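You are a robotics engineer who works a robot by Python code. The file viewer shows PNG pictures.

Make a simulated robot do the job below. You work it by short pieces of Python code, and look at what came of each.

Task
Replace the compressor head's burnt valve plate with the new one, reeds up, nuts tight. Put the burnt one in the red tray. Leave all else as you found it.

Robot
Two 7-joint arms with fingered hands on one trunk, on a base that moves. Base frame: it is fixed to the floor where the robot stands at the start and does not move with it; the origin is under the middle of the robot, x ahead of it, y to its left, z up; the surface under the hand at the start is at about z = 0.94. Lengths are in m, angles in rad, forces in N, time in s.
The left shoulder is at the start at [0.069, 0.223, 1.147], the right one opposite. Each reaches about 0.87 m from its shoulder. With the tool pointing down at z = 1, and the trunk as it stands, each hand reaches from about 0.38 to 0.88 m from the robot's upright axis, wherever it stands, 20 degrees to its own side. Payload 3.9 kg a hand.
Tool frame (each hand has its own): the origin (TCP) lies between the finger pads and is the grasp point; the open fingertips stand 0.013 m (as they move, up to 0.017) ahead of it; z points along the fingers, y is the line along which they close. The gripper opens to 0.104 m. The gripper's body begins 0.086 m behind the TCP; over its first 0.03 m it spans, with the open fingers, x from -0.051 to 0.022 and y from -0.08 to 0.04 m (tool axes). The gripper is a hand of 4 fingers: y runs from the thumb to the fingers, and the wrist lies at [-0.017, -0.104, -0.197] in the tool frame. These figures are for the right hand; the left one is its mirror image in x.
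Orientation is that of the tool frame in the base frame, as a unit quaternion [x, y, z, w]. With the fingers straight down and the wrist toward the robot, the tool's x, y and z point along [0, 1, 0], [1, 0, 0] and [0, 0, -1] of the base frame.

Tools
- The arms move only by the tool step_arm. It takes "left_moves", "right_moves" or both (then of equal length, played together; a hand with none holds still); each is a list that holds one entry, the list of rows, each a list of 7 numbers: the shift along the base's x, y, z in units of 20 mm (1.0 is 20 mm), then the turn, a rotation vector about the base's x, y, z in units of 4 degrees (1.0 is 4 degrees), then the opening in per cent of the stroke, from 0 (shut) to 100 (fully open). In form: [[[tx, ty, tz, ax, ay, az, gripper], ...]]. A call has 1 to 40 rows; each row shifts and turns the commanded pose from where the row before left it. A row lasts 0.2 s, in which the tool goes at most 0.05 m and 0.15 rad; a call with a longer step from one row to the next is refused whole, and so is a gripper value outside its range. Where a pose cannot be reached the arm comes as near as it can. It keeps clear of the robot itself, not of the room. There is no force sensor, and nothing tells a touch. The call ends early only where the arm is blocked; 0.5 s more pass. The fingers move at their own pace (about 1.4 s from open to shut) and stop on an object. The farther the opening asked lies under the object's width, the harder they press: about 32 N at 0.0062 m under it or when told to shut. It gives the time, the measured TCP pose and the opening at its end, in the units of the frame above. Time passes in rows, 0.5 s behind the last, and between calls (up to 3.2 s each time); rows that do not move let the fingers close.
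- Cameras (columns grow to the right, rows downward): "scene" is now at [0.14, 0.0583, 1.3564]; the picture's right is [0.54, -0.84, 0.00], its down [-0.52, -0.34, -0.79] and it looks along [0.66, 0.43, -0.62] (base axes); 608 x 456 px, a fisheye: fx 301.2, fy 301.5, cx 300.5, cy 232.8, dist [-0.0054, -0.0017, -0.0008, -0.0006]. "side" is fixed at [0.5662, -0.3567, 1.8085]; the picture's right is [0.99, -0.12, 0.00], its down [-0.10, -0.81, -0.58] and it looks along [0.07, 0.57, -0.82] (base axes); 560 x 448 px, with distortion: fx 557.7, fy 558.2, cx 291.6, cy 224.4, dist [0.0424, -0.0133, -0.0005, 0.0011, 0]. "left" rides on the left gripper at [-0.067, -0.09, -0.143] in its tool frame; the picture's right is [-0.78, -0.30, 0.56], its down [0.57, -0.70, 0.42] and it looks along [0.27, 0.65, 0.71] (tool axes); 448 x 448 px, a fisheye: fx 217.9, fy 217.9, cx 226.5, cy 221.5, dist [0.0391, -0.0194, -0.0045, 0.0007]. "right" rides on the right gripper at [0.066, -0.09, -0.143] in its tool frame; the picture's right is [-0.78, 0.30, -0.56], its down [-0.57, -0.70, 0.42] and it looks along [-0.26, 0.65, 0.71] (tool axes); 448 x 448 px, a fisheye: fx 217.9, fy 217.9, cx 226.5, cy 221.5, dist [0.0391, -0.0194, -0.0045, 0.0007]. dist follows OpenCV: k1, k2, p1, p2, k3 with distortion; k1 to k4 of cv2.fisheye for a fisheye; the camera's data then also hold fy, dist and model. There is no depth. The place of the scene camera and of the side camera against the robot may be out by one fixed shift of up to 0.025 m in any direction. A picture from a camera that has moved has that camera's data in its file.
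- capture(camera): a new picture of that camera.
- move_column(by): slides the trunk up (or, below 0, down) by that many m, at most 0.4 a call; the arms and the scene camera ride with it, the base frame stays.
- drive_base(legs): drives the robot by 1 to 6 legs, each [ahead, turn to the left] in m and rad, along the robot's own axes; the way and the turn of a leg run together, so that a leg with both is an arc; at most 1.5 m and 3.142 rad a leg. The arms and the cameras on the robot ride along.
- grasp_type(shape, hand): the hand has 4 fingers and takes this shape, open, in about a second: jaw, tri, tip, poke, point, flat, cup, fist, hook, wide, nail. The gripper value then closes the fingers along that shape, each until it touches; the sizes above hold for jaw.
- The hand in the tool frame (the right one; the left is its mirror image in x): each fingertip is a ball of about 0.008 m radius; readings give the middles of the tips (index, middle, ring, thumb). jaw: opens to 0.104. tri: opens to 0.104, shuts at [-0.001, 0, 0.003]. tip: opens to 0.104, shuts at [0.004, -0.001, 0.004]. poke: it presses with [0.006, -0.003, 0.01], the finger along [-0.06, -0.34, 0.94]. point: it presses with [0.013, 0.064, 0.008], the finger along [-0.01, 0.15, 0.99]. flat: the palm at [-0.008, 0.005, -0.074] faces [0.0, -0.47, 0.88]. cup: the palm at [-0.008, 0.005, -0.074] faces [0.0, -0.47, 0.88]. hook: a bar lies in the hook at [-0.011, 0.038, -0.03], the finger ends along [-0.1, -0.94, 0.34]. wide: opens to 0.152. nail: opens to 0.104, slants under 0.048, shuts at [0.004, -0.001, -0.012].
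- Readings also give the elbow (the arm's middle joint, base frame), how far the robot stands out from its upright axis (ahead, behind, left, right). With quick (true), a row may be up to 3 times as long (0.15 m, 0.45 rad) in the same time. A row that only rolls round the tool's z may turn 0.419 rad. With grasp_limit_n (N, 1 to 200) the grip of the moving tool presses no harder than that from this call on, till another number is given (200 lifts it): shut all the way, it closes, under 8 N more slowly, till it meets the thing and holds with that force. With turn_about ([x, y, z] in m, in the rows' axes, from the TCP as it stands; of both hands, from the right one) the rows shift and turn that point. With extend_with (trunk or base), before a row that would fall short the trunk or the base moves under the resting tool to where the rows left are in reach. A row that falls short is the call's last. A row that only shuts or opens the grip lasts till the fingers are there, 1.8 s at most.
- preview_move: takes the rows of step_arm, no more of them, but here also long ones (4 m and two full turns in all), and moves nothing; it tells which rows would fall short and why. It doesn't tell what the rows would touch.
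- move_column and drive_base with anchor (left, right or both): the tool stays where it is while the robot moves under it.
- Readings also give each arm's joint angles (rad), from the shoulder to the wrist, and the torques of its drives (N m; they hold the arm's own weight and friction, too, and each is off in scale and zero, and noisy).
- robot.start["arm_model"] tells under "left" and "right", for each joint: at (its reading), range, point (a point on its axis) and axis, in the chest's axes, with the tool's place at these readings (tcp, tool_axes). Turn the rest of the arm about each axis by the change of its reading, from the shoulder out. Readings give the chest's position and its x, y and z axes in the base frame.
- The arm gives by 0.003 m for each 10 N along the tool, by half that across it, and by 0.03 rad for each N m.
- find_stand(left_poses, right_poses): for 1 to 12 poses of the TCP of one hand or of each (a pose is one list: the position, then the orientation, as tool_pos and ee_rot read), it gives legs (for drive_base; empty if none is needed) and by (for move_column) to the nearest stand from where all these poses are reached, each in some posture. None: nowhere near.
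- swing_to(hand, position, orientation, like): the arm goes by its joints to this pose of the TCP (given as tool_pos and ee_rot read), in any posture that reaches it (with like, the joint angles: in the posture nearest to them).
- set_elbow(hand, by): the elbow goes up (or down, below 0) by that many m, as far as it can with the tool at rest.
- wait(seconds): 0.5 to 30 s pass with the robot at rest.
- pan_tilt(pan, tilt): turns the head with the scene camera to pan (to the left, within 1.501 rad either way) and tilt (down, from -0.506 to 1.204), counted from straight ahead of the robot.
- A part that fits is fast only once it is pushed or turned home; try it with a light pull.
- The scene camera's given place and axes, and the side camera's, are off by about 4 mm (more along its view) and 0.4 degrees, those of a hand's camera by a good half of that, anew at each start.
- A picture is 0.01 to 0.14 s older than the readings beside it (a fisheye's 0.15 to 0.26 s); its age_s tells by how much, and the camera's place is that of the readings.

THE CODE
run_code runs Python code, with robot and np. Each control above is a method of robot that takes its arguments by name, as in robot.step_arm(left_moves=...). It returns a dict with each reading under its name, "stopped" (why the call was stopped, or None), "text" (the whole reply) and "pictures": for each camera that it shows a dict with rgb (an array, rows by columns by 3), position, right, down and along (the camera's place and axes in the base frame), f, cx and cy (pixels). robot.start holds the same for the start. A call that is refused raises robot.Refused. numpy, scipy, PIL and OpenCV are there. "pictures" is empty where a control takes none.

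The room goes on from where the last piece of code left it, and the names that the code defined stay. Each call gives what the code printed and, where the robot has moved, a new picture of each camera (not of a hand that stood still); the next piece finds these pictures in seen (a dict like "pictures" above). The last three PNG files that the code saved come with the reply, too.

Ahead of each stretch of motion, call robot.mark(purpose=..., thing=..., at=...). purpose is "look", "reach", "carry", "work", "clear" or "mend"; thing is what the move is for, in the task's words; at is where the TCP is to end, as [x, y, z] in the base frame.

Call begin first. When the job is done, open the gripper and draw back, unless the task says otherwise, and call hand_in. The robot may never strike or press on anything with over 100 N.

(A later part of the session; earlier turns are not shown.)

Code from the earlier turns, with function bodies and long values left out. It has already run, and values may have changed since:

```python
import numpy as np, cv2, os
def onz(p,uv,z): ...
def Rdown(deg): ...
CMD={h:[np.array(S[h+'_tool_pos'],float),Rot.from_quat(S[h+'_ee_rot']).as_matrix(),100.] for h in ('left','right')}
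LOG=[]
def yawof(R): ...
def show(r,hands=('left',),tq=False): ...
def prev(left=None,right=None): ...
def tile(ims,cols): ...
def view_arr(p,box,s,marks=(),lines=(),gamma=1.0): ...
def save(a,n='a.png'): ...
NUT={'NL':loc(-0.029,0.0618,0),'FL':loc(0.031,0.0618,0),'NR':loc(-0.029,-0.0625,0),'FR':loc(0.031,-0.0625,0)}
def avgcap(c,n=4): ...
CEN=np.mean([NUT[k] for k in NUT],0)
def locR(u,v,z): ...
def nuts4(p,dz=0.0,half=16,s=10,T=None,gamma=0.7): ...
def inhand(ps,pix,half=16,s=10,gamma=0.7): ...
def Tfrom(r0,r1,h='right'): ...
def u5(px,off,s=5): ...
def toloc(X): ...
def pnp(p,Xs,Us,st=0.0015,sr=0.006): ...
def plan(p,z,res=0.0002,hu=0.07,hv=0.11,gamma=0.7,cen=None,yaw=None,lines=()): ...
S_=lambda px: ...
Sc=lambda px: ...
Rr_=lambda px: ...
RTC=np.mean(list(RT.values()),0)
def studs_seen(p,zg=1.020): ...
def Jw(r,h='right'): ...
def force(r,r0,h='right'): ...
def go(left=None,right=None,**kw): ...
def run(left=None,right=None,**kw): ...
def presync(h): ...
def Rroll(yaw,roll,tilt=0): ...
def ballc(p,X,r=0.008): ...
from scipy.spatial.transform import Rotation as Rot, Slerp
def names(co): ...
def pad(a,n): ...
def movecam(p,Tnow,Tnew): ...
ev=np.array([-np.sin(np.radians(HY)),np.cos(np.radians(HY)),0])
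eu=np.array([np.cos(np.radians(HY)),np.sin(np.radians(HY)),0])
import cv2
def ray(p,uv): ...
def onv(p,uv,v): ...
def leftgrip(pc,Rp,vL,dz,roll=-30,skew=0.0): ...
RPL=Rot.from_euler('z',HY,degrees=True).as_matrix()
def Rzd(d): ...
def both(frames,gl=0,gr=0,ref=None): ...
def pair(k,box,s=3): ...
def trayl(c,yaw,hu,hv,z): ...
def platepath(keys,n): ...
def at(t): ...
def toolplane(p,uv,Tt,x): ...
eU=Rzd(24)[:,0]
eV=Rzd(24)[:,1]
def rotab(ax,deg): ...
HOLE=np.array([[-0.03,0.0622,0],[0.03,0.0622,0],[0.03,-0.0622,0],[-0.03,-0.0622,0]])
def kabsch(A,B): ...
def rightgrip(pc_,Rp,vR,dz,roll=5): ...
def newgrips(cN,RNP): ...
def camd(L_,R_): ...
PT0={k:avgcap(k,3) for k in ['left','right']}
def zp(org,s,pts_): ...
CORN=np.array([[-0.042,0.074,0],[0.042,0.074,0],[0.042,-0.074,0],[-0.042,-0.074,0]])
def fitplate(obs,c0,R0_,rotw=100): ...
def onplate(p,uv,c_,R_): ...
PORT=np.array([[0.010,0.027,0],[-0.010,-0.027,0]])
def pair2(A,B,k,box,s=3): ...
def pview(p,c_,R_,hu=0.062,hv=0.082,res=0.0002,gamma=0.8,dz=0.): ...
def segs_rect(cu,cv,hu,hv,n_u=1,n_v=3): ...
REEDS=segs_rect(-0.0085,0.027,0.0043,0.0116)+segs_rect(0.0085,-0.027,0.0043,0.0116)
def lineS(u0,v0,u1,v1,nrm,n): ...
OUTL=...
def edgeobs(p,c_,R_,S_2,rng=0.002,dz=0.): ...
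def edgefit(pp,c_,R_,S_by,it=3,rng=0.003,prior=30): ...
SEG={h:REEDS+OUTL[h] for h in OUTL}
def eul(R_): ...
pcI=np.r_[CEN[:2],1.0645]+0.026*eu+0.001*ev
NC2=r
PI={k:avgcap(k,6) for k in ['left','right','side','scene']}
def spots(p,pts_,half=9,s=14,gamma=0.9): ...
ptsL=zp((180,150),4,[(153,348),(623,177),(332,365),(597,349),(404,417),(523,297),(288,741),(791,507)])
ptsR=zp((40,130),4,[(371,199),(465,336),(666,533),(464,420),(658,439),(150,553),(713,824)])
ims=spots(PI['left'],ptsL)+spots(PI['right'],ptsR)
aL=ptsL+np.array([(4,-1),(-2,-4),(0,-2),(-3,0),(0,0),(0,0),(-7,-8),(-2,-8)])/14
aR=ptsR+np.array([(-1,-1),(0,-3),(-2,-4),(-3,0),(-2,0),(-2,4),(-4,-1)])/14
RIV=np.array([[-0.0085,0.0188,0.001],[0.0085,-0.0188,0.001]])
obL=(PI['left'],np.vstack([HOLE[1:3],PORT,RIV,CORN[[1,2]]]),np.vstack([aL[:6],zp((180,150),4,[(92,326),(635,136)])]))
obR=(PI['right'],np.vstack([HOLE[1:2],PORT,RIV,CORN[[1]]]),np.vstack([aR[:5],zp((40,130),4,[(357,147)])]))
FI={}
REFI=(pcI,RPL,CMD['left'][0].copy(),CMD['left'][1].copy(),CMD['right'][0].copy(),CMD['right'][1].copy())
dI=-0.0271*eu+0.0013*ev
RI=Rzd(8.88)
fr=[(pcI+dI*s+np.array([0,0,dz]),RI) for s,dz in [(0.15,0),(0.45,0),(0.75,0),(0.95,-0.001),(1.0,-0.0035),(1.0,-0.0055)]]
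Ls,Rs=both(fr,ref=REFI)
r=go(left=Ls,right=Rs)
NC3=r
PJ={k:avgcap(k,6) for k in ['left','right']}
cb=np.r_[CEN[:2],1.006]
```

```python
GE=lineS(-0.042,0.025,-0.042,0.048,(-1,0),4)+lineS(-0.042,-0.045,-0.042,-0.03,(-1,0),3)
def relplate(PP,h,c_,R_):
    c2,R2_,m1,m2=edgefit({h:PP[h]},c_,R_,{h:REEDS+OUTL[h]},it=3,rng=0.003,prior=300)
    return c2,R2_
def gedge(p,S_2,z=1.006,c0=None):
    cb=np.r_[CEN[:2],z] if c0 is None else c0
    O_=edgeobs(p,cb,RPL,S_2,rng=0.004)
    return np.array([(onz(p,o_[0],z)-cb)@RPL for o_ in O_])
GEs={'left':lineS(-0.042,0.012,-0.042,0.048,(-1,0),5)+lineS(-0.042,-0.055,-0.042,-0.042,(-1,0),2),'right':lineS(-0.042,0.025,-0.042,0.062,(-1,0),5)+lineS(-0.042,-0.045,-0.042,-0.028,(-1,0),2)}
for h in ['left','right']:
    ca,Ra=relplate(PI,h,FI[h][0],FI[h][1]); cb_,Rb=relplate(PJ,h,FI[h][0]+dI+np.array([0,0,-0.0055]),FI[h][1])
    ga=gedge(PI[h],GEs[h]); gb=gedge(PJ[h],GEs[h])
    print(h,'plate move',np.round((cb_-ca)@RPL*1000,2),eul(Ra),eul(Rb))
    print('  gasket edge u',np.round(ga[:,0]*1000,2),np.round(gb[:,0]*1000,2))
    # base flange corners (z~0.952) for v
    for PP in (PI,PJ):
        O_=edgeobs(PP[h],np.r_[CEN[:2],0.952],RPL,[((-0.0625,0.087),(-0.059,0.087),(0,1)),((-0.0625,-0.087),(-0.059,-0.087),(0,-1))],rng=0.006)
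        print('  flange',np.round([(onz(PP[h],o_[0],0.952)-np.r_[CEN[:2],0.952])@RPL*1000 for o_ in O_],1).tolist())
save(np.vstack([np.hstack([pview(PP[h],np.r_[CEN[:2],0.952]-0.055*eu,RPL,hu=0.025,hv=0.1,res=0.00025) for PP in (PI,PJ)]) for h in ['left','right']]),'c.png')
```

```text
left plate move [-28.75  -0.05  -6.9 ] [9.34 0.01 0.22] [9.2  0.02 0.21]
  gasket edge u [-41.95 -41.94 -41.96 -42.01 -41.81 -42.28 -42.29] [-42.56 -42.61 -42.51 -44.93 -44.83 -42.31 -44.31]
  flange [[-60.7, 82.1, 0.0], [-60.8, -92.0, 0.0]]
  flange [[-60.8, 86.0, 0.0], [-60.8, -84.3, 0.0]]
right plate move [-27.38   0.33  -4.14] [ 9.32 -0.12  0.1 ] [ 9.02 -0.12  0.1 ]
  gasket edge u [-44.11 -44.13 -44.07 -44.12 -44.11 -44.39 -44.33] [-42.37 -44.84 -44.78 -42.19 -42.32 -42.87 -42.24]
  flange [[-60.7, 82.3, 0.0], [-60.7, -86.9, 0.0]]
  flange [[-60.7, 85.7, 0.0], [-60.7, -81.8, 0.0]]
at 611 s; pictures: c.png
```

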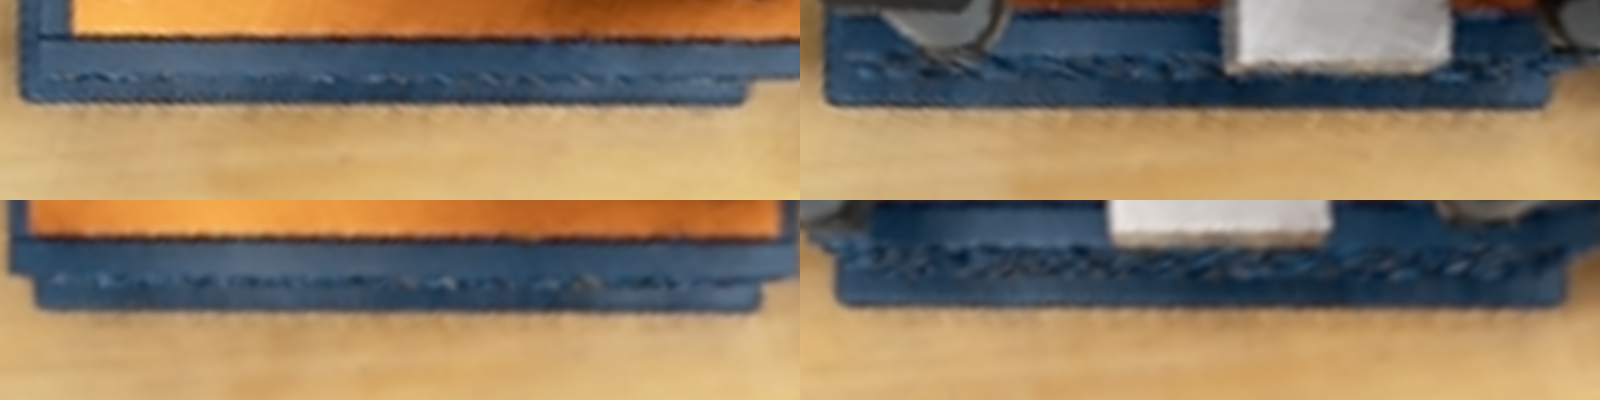

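```python
dJ=dI+0.0013*eu
fr=[(pcI+d_+np.array([0,0,dz]),RI) for d_,dz in [(dJ+0.0004*eu,-0.006),(dJ+0.0004*eu,-0.0075),(dJ,-0.009),(dJ,-0.0105),(dJ,-0.012),(dJ,-0.0135)]]
Ls,Rs=both(fr,ref=REFI)
r=go(left=Ls,right=Rs)
show(r,('left','right'),tq=True); NC4=r
for h in ['left','right']: print(h,np.round((np.array(r[h+'_tool_pos'])-NC2[h+'_tool_pos'])@RPL*1000,1),np.round(force(r,NC3,h)[0],1))
PK={k:avgcap(k,6) for k in ['left','right']}
save(pair2(PJ,PK,'left',(180,150,420,370)),'a.png'); save(pair2(PJ,PK,'right',(40,130,300,370)),'b.png')
```

```text
left pos [0.5343 0.4036 1.0495] err mm [-1.1  0.3 -0.2] yaw 10.4 rot err [0.28 0.25 0.26] w 0.0904 t 612.7 stop None
   q [0.351, 1.344, -1.206, 2.328, 0.143, -0.613, 1.653] tq [6.62, 6.85, 6.57, 6.76, -1.32, 0.97, -0.15] tips [[-0.0103, 0.047, 0.0062], [0.0104, -0.0032, -0.0566], [0.0304, -0.0041, -0.0642], [-0.0006, -0.0474, 0.0032]]
right pos [0.5463 0.2993 1.0524] err mm [ 0.5 -0.9 -0.3] yaw 5.8 rot err [0.09 0.14 0.15] w 0.0886 t 612.7 stop None
   q [1.114, 0.688, -1.489, 2.129, -2.662, 1.527, -1.121] tq [14.1, 0.48, 8.56, 3.03, -0.38, -0.71, 0.23] tips [[0.0113, 0.0493, 0.0058], [-0.0104, 0.0521, 0.0047], [-0.0301, -0.004, -0.0658], [0.0002, -0.0425, 0.0057]]
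left [-25.8   2.4 -13.4] [-1.2  0.   1.3 -0.  -0.   0.1]
right [-25.7   0.4 -14.8] [-0.4  0.7  1.5  0.  -0.  -0. ]
at 613 s; pictures: scene, right, left, side, a.png, b.png
```

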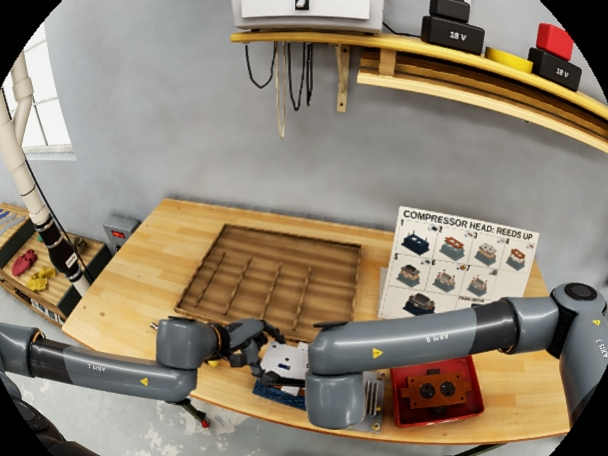

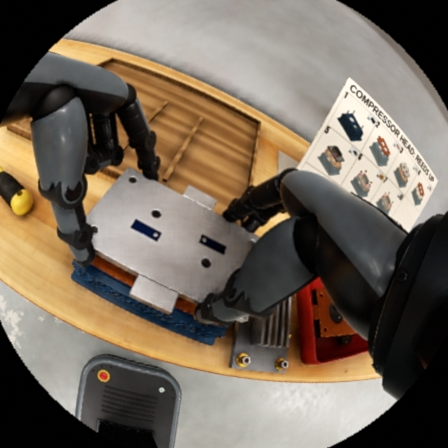

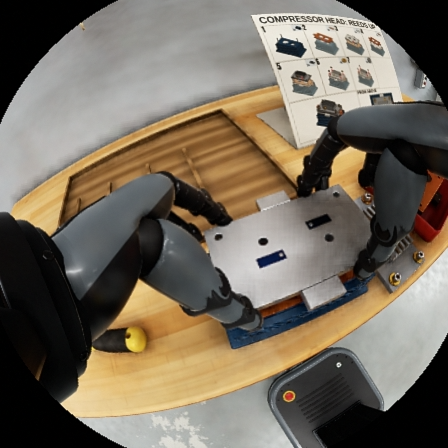

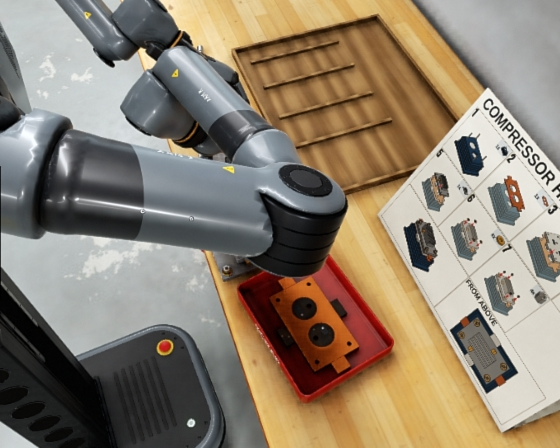

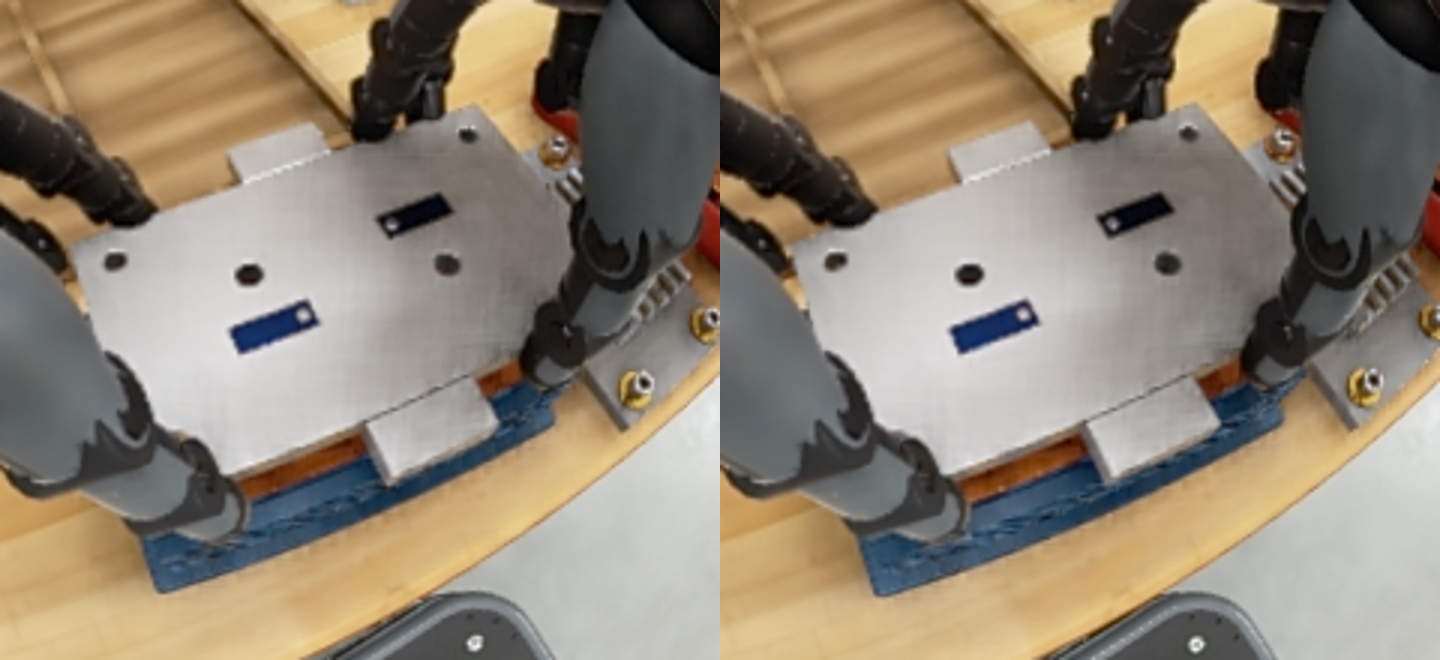

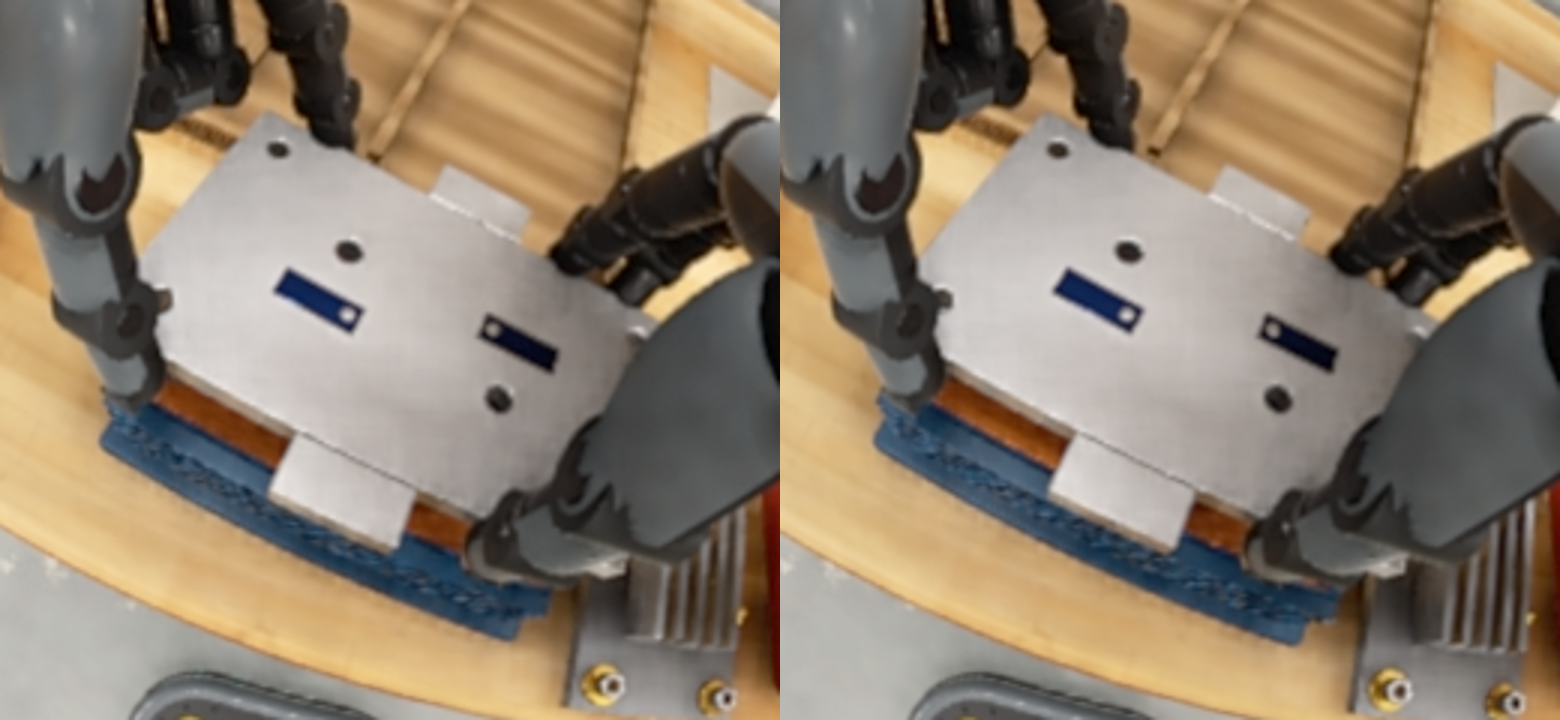

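```python
dK=dJ-0.0004*eu
fr=[(pcI+dK+np.array([0,0,dz]),RI) for dz in [-0.016,-0.019,-0.022,-0.025]]
Ls,Rs=both(fr,ref=REFI)
r=go(left=Ls,right=Rs)
show(r,('left','right')); NC5=r
for h in ['left','right']: print(h,np.round((np.array(r[h+'_tool_pos'])-NC2[h+'_tool_pos'])@RPL*1000,1),np.round(force(r,NC3,h)[0],1))
PK2={k:avgcap(k,4) for k in ['left','right']}
save(pair2(PJ,PK2,'left',(180,150,420,370)),'a.png'); save(pair2(PJ,PK2,'right',(40,130,300,370)),'b.png')
```

```text
left pos [0.5336 0.4032 1.0386] err mm [-1.4 -0.1  0.4] yaw 10.4 rot err [0.14 0.08 0.29] w 0.0904 t 614.1 stop None
right pos [0.5457 0.2987 1.0411] err mm [ 0.3 -1.4 -0.1] yaw 5.7 rot err [ 0.17  0.24 -0.  ] w 0.0892 t 614.1 stop None
left [-26.6   2.1 -24.3] [-4.8  1.8  2.3 -0.   0.   0. ]
right [-26.4  -0.1 -26.1] [-1.1 -2.5  2.8 -0.  -0.   0. ]
at 614 s; pictures: scene, right, left, side, a.png, b.png
```

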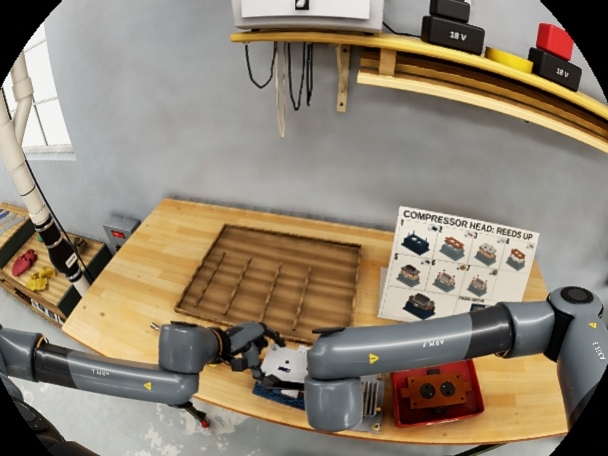

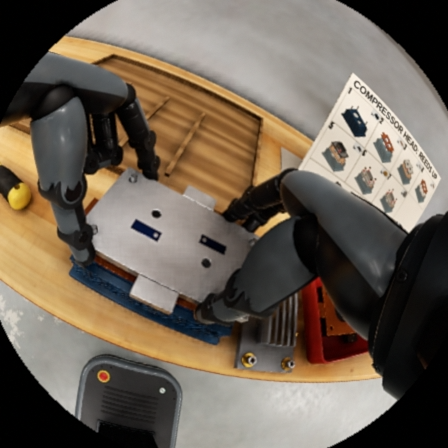

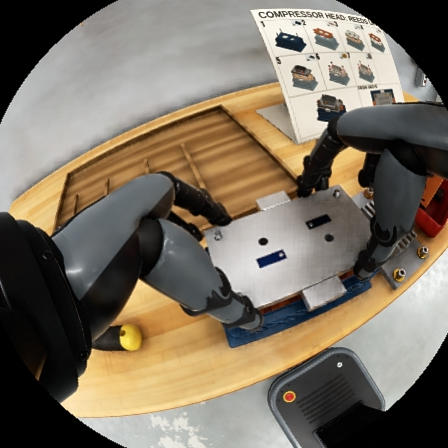

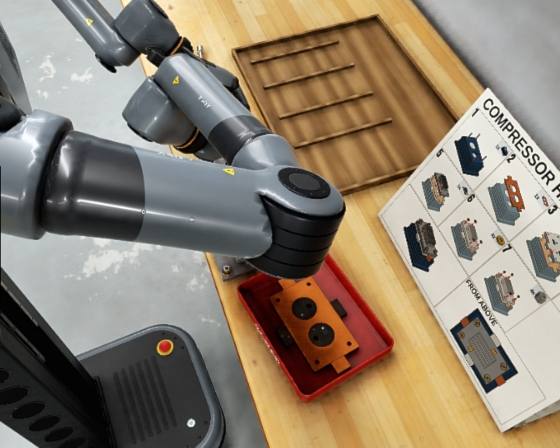

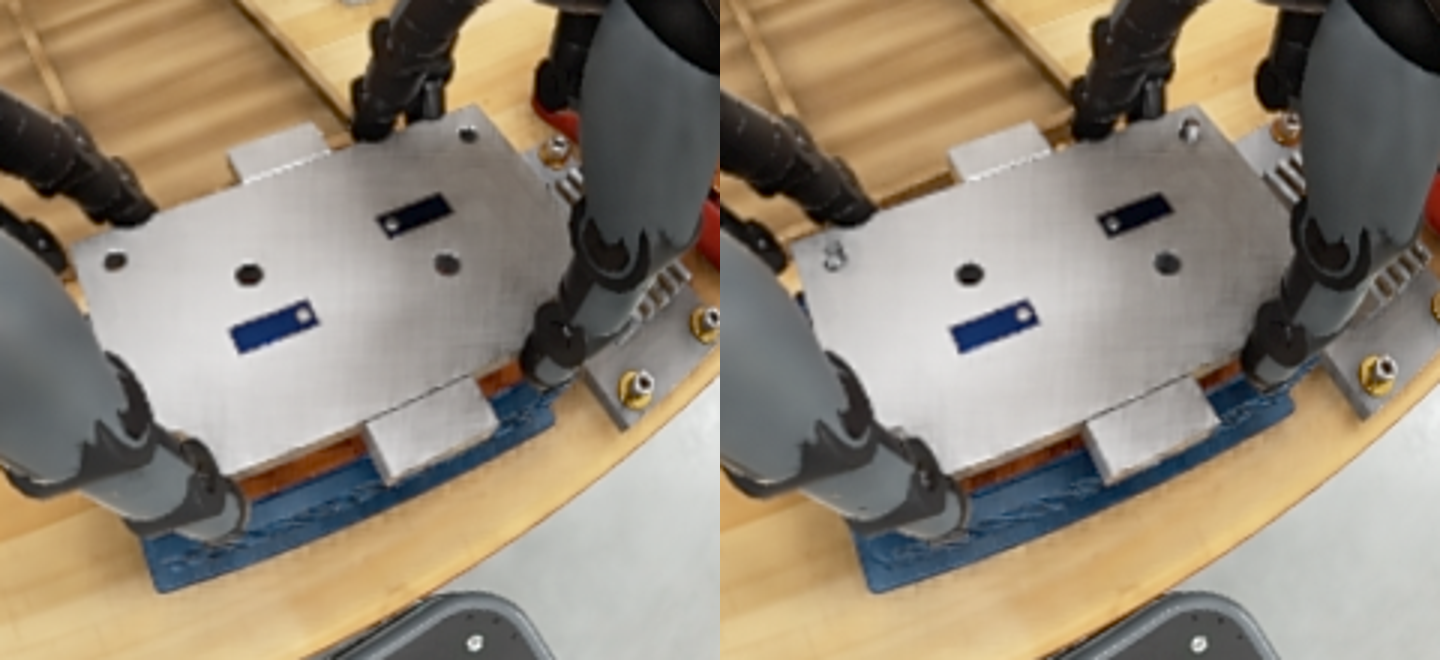

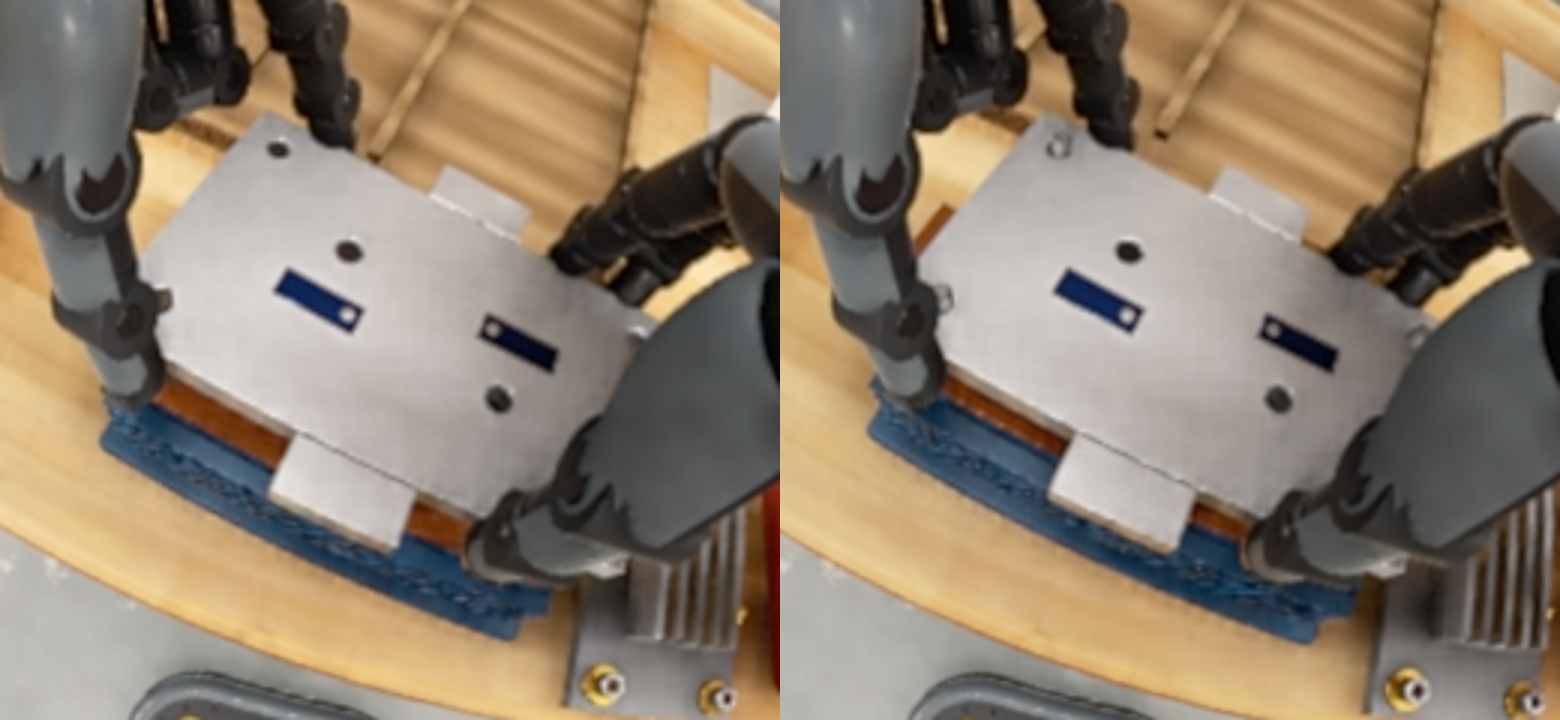

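```python
fr=[(pcI+dK+np.array([0,0,dz]),RI) for dz in [-0.029,-0.034,-0.039,-0.043,-0.046,-0.0475]]
Ls,Rs=both(fr,ref=REFI)
r=go(left=Ls,right=Rs)
show(r,('left','right')); NC6=r
for h in ['left','right']: print(h,np.round((np.array(r[h+'_tool_pos'])-NC2[h+'_tool_pos'])@RPL*1000,1),np.round(force(r,NC3,h)[0],1))
PK3={k:avgcap(k,4) for k in ['left','right']}
save(pair2(PJ,PK3,'left',(180,150,420,370)),'a.png'); save(pair2(PJ,PK3,'right',(40,130,300,370)),'b.png')
```

```text
left pos [0.5339 0.4026 1.0171] err mm [-1.1 -0.7  1.4] yaw 10.2 rot err [ 0.24 -0.05  0.06] w 0.0903 t 615.6 stop None
right pos [0.5464 0.2988 1.0212] err mm [ 1.  -1.3  2.5] yaw 5.7 rot err [ 0.36 -0.24  0.05] w 0.0888 t 615.6 stop None
left [-26.4   1.4 -45.8] [ 0.7  0.9 -3.4 -0.1  0.   0. ]
right [-25.7  -0.1 -46. ] [-2.3 -3.   0.4  0.  -0.1 -0. ]
at 616 s; pictures: scene, right, left, side, a.png, b.png
```

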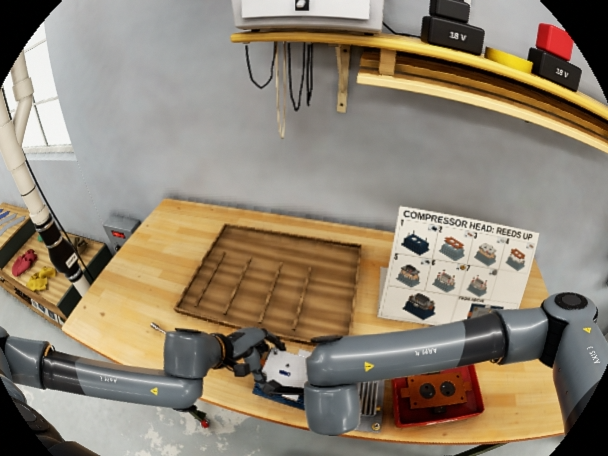

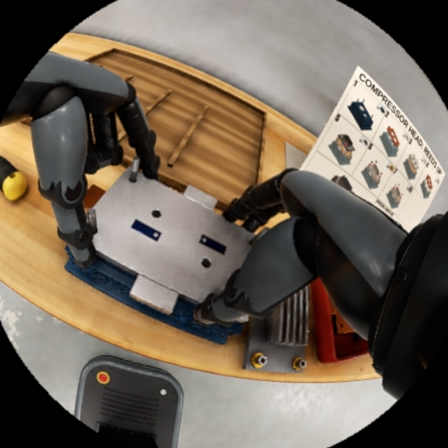

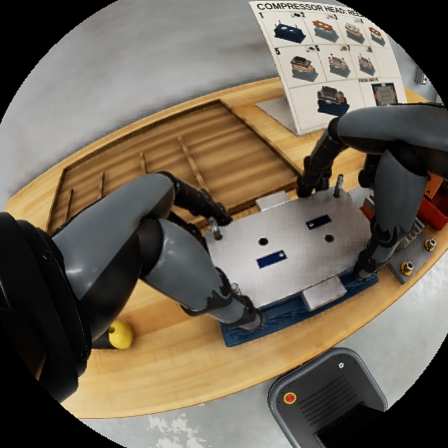

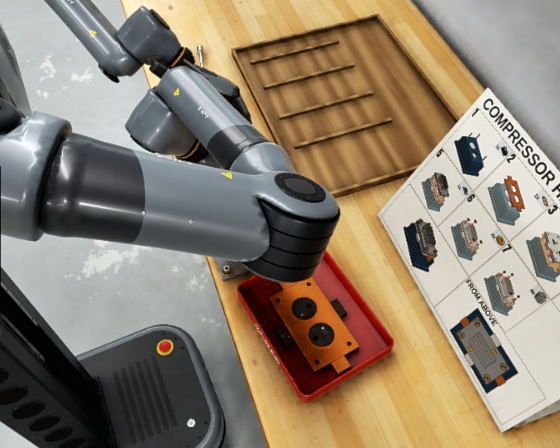

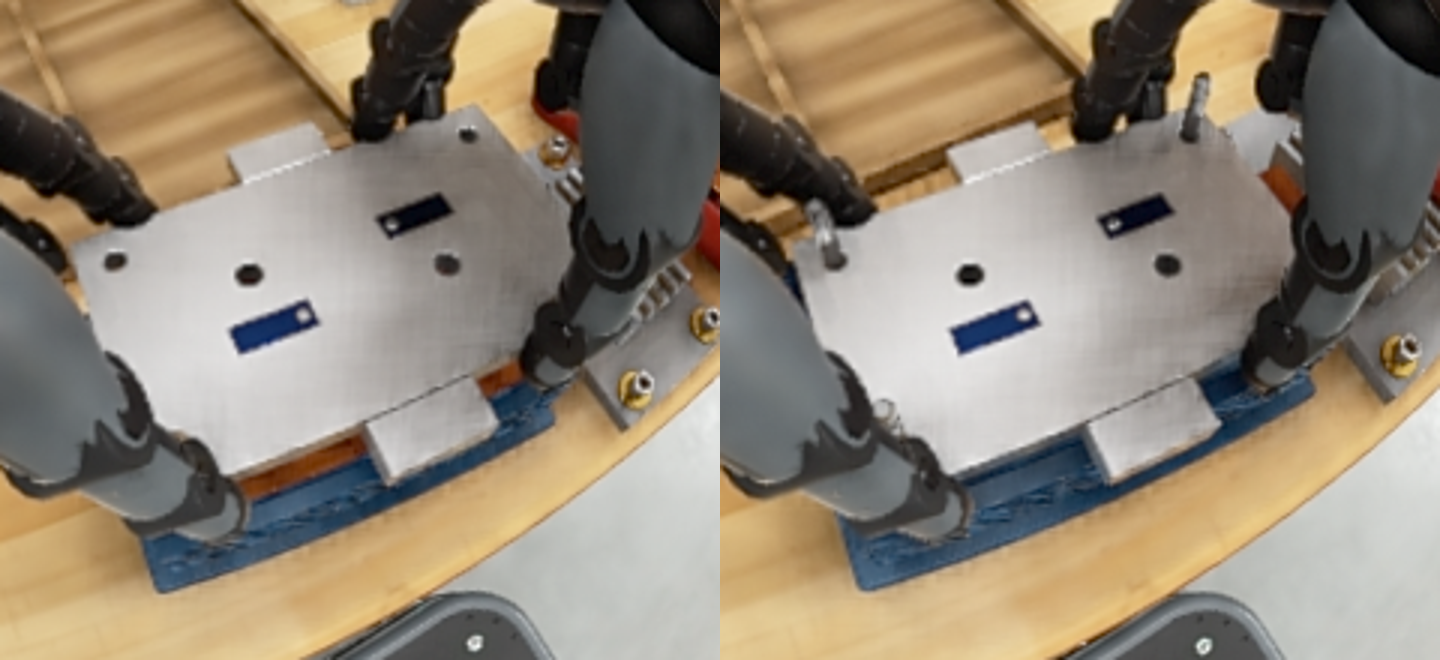

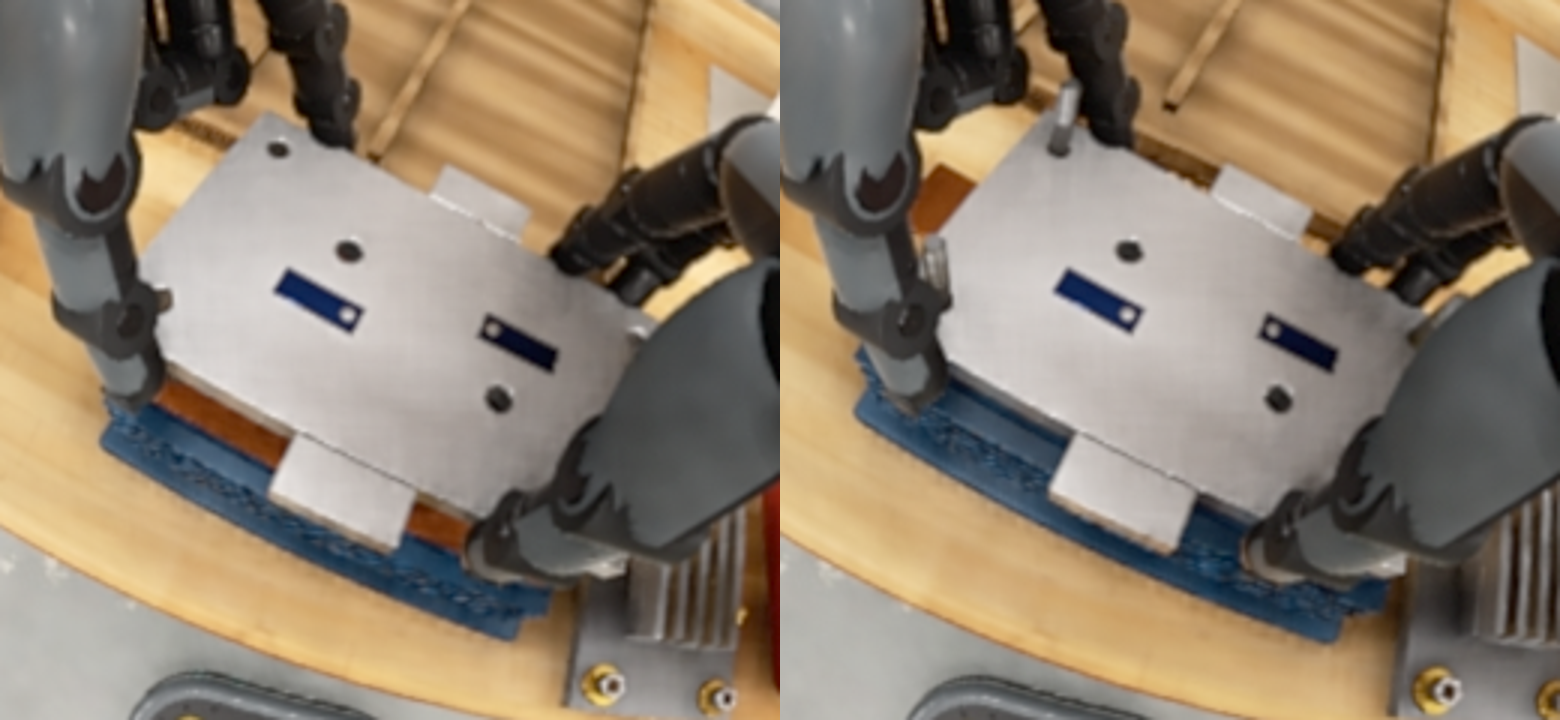

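```python
ims=[]
cG=np.r_[RTC[:2],0.957]-0.003*eV; RGk=Rzd(24)
for h in ['left','right']:
    ims.append(pview(PT0[h],cG,RGk,hu=0.07,hv=0.115,res=0.00025,gamma=0.7))
save(np.vstack(ims),'a.png')
sd=avgcap('side',4); sc=avgcap('scene',4)
save(np.vstack([pview(p,cG,RGk,hu=0.07,hv=0.115,res=0.00025,gamma=0.7) for p in (sd,sc)]),'b.png')
```

```text
at 616 s; pictures: a.png, b.png
```

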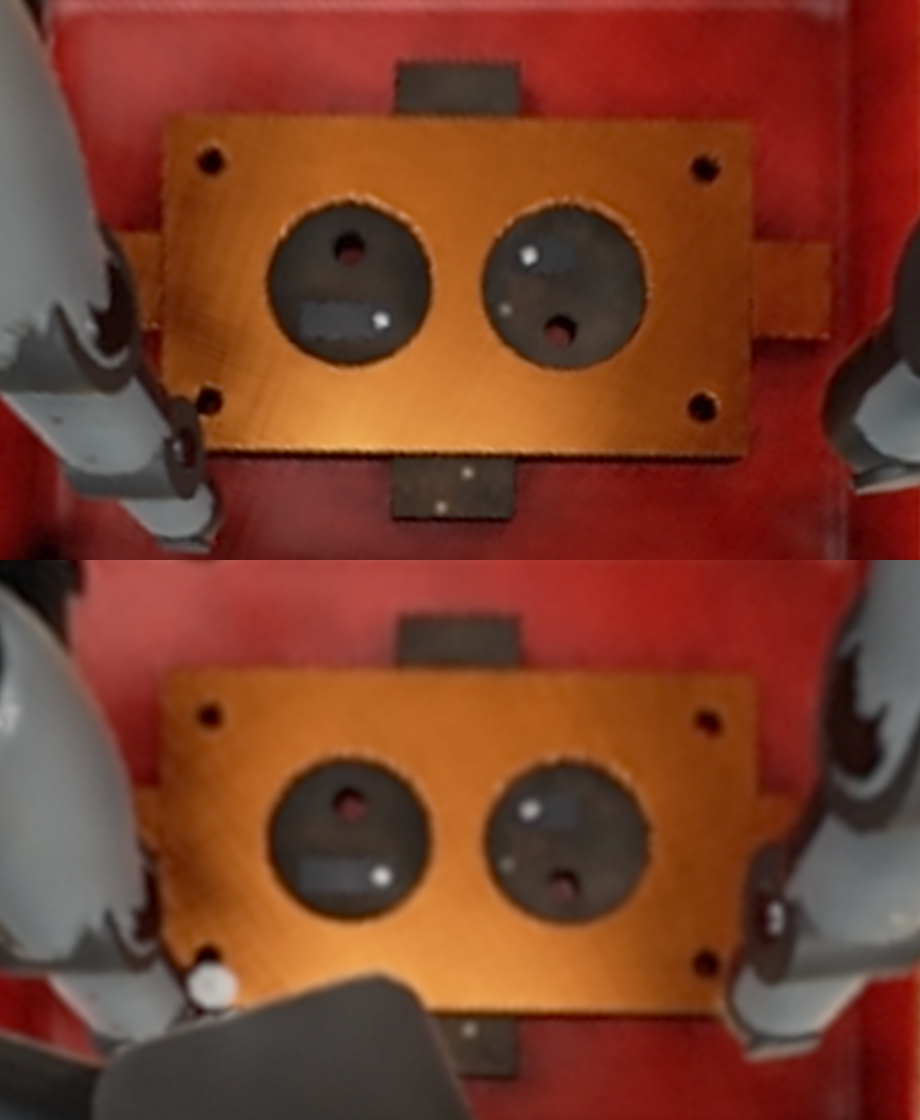

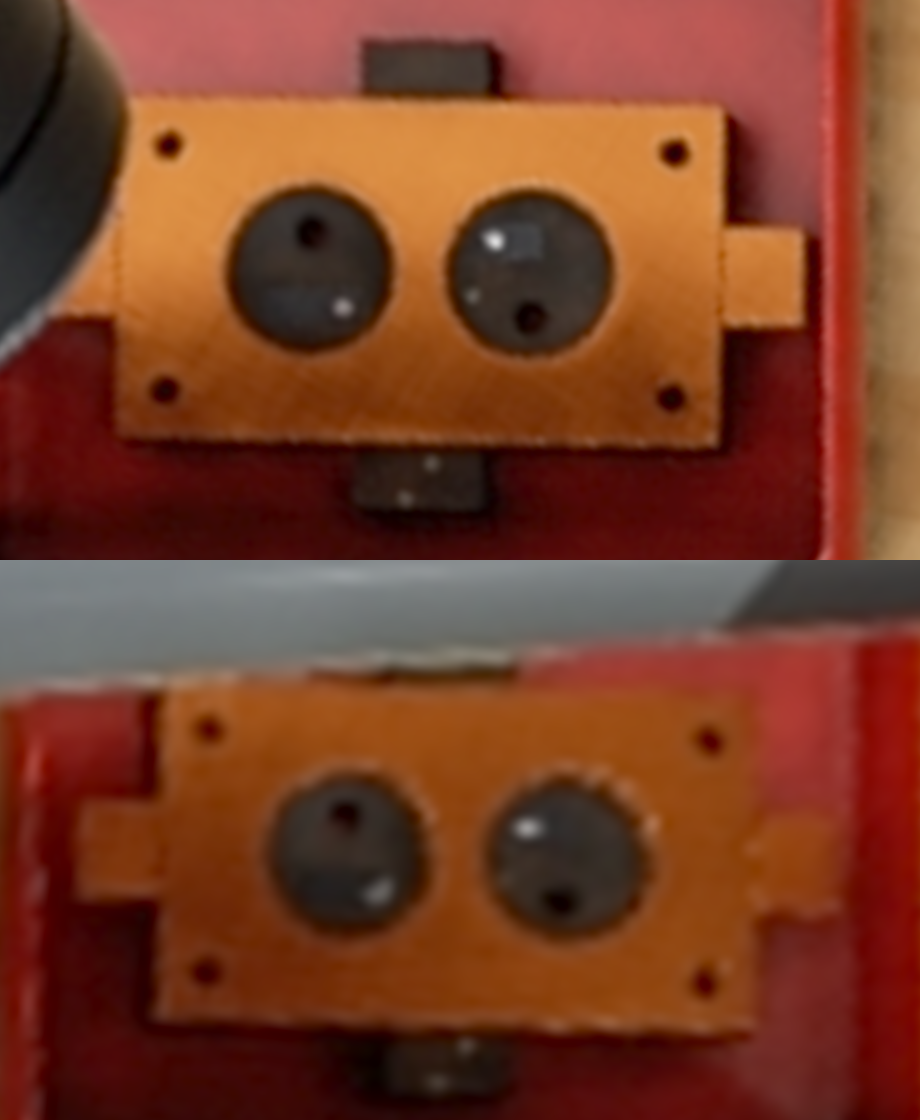

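```python
TIPB={'left':(np.array([-0.0002,-0.0205,0.003]),np.array([-0.0083,0.0195,0.004])),'right':(np.array([0.0002,-0.0205,0.003]),np.array([0.0083,0.0195,0.004]))}
def tipgrip(h,pc_,Rp,v,dz,roll=0,flip=False,u=0.):
    th,ix=TIPB[h]; e=(ix-th)/np.linalg.norm(ix-th)
    zt=np.array([0,0,1.]); zt=zt-e*(zt@e); zt/=np.linalg.norm(zt); A=np.c_[np.cross(e,zt),e,zt]
    R=Rp@Rot.from_euler('x',roll,degrees=True).as_matrix()@Rdown(180 if flip else 0)@A.T   # roll>0: hand body leans toward -v
    return pc_+Rp@np.array([u,v,dz])-R@((th+ix)/2),R
cGk=cG+0.0007*eV-0.0005*eU; cGk[2]=0.9565; RGk=Rzd(23.2)
kLp,kLR=tipgrip('left',cGk,RGk,0.0865,-0.0007,roll=4)
kRp,kRR=tipgrip('right',cGk,RGk,-0.0862,-0.0007,roll=-2,flip=True)
print(kLp,yawof(kLR),kRp,yawof(kRR))
print(camd([kLp,kLR],[kRp,kRR]))
pl0,Rl0,_=CMD['left']; pr0,Rr0,_=CMD['right']
up=np.array([0,0,1.])
def turnrows(p_keys,Ra,Rb,dyaw,n,g0,g1):
    """position along keys (pchip), orientation: yaw by dyaw (any size) while the rest blends"""
    from scipy.interpolate import PchipInterpolator
    Pk=np.array(p_keys); s_=np.r_[0,np.cumsum(np.linalg.norm(np.diff(Pk,axis=0),axis=1)+1e-4)]; s_/=s_[-1]
    cs=PchipInterpolator(s_,Pk,axis=0); t=np.arange(1,n+1)/n; a_=0.15
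    e_=np.where(t<a_,t*t/(2*a_),np.where(t>1-a_,(1-a_)-(1-t)**2/(2*a_),t-a_/2))/(1-a_)
    rest_=Rot.from_matrix((Rzd(dyaw)@Ra).T@Rb).as_rotvec()
    return [[cs(s),Rzd(dyaw*s)@Ra@Rot.from_rotvec(rest_*s).as_matrix(),g0+(g1-g0)*s] for s in e_]
dy=((yawof(kRR)-yawof(Rr0)+360)%360)-360; print(dy)
R_up=[[pr0+up*z_,Rr0,100] for z_ in (0.012,0.03,0.048)]
L_up=[[pl0+up*z_+ev*z_*0.3,Rl0,100] for z_ in (0.012,0.03,0.048)]
RT=turnrows([pr0+up*0.048,np.array([0.60,0.17,1.085]),np.array([0.665,0.0,1.06]),kRp+up*0.05],Rr0,kRR,dy,26,100,40)
dyl=yawof(kLR)-yawof(Rl0)
LT=turnrows([L_up[-1][0],np.array([0.56,0.33,1.09]),np.array([0.60,0.18,1.06]),kLp+up*0.05],Rl0,kLR,dyl,12,100,40)
LT2=[L_up[-1]]*19+LT; RT2=pad(RT,len(LT2))
print(len(LT2),prev(left=L_up+LT2+[[kLp,kLR,40]],right=R_up+RT2+[[kRp,kRR,40]]))
fL,fR=tipgrip('left',locR(0,0,1.02),RPL,0.0865,-0.0007,roll=4),tipgrip('right',locR(0,0,1.02),RPL,-0.0862,-0.0007,roll=-2,flip=True)
refG=(cGk,RGk,kLp,kLR,kRp,kRR)
Lc,Rc=both([(cGk+up*0.06,RGk),(np.array([0.60,0.19,1.07]),Rzd(16)),(locR(0,0,1.06),RPL),(locR(0,0,1.02),RPL)],0,0,ref=refG)
print(prev(left=L_up+LT2+[[kLp,kLR,40]]+Lc,right=R_up+RT2+[[kRp,kRR,40]]+Rc))
```

```text
[0.6151 0.1124 0.9596] 34.52966135484544 [ 0.6838 -0.0457  0.9591] -168.29120867219387
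[-0.207  0.082 -0.009]
-173.94645856057573
31 every row is in reach
left fingertips at the last pose, as now bent (base frame): [[0.658, 0.129, 0.954], [0.606, 0.115, 1.017], [0.593, 0.128, 1.025], [0.575, 0.084, 0.953]]
right fingertips at the last pose, as now bent (base frame): [[0.636, -0.068, 0.956], [0.63, -0.046, 0.956], [0.681, -0.013, 1.023], [0.725, -0.038, 0.954]]
every row is in reach
left fingertips at the last pose, as now bent (base frame): [[0.575, 0.434, 1.018], [0.521, 0.433, 1.08], [0.512, 0.45, 1.088], [0.484, 0.411, 1.017]]
right fingertips at the last pose, as now bent (base frame): [[0.506, 0.249, 1.019], [0.505, 0.271, 1.019], [0.563, 0.291, 1.087], [0.599, 0.256, 1.017]]
at 616 s; pictures: scene, side
```

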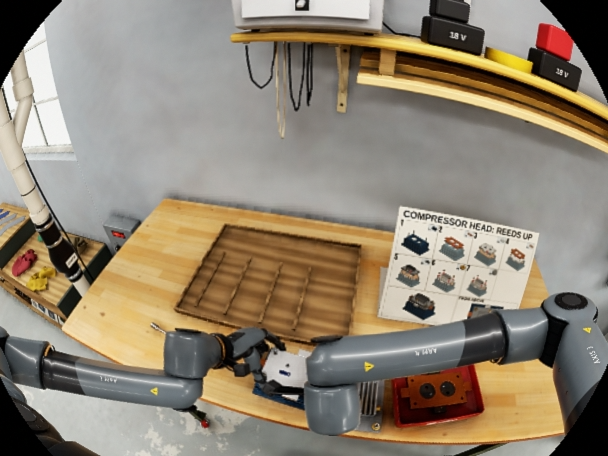

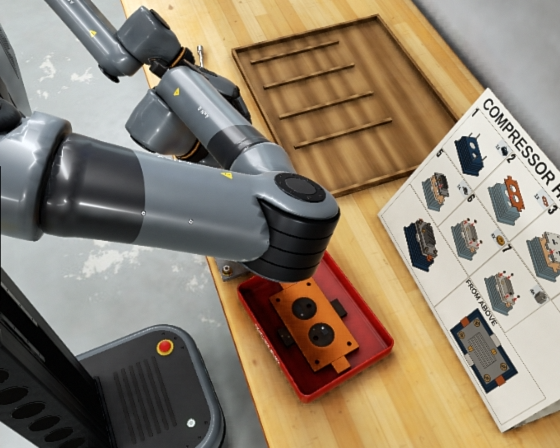

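```python
def bodypts(h,K):
    s=1 if h=='right' else -1
    Pt=np.array([[0.070*s,-0.098,-0.152],[0.03*s,-0.095,-0.16],[-0.017*s,-0.104,-0.197],[-0.015*s,-0.06,-0.15],[-0.013*s,-0.02,-0.10],[-0.013*s,0.02,-0.07],[0,-0.04,-0.04]])
    rad=np.array([0.021,0.012,0.05,0.04,0.04,0.03,0.015])
    return K[0]+Pt@K[1].T,rad
def gap(L_,R_):
    A,ra=bodypts('left',L_); B,rb=bodypts('right',R_)
    return (np.linalg.norm(A[:,None]-B[None],axis=2)-ra[:,None]-rb[None]).min()
print('now',round(gap(CMD['left'],CMD['right']),3))
L_up=[[pl0+up*z_+ev*v_,Rl0,100] for z_,v_ in ((0.012,0.003),(0.03,0.012),(0.048,0.03))]
LT=turnrows([L_up[-1][0],np.array([0.56,0.33,1.09]),np.array([0.60,0.18,1.06]),kLp+up*0.05],Rl0,kLR,dyl,13,100,40)
LT2=[L_up[-1]]*15+LT; RT2=pad(RT,len(LT2))
print([round(gap(a_,b_),3) for a_,b_ in zip(L_up+LT2,R_up+RT2)])
print(prev(left=L_up+LT2,right=R_up+RT2))
```

```text
now 0.008
[np.float64(0.011), np.float64(0.02), np.float64(0.037), np.float64(0.038), np.float64(0.039), np.float64(0.041), np.float64(0.048), np.float64(0.059), np.float64(0.074), np.float64(0.092), np.float64(0.113), np.float64(0.12), np.float64(0.128), np.float64(0.14), np.float64(0.154), np.float64(0.172), np.float64(0.193), np.float64(0.217), np.float64(0.233), np.float64(0.231), np.float64(0.223), np.float64(0.218), np.float64(0.213), np.float64(0.208), np.float64(0.198), np.float64(0.181), np.float64(0.158), np.float64(0.133), np.float64(0.102), np.float64(0.074), np.float64(0.066)]
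every row is in reach
left fingertips at the last pose, as now bent (base frame): [[0.658, 0.129, 1.004], [0.606, 0.115, 1.066], [0.593, 0.128, 1.074], [0.575, 0.084, 1.003]]
right fingertips at the last pose, as now bent (base frame): [[0.636, -0.068, 1.006], [0.63, -0.046, 1.006], [0.681, -0.013, 1.073], [0.725, -0.038, 1.004]]
at 616 s; pictures: scene, side
```

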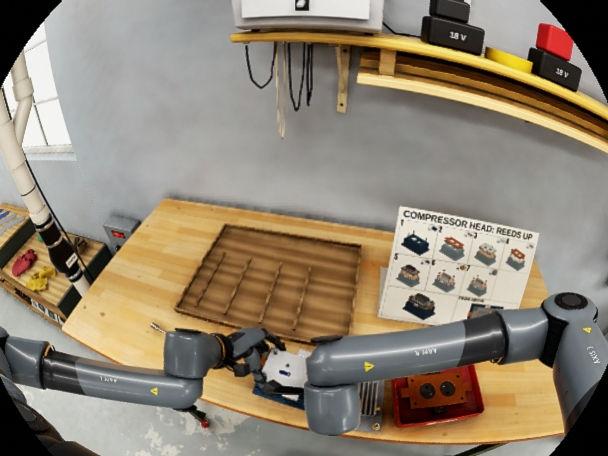

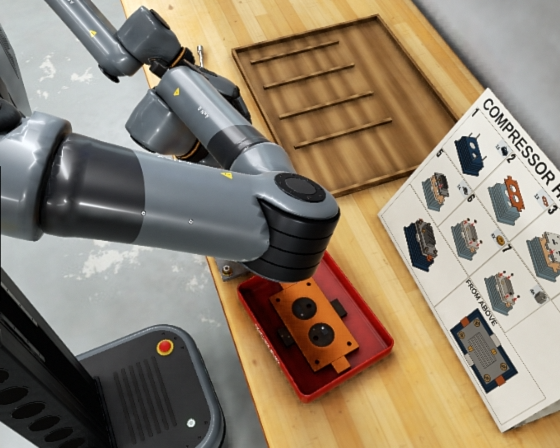

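```python
robot.mark(purpose='clear',thing='new valve plate',at=[float(x_) for x_ in R_up[-1][0]])
Lo=[[pl0+up*0.001,Rl0,g] for g in (78,88,100,100)]; Ro=[[pr0+up*0.002,Rr0,g] for g in (78,88,100,100)]
r=go(left=Lo+L_up,right=Ro+R_up)
show(r,('left','right'))
PS={k:avgcap(k,4) for k in ['left','right']}; PSr=r
r=robot.grasp_type(shape='tip',hand='right'); LAST=r; LOG.append(r); CMD['right'][2]=100
save(np.vstack([pview(PS[h],locR(0,0,1.018),RPL,hu=0.07,hv=0.115,res=0.00025,gamma=0.8) for h in PS]),'a.png')
```

```text
left pos [0.5292 0.4317 1.0644] err mm [-1.1 -1.2  0.7] yaw 10.2 rot err [ 0.24 -0.05  0.06] w 0.0992 t 622.4 stop None
right pos [0.5438 0.2984 1.0676] err mm [-1.6 -1.7  0.9] yaw 5.6 rot err [ 0.02  0.07 -0.01] w 0.1022 t 622.4 stop None
at 623 s; pictures: scene, right, left, side, a.png
```

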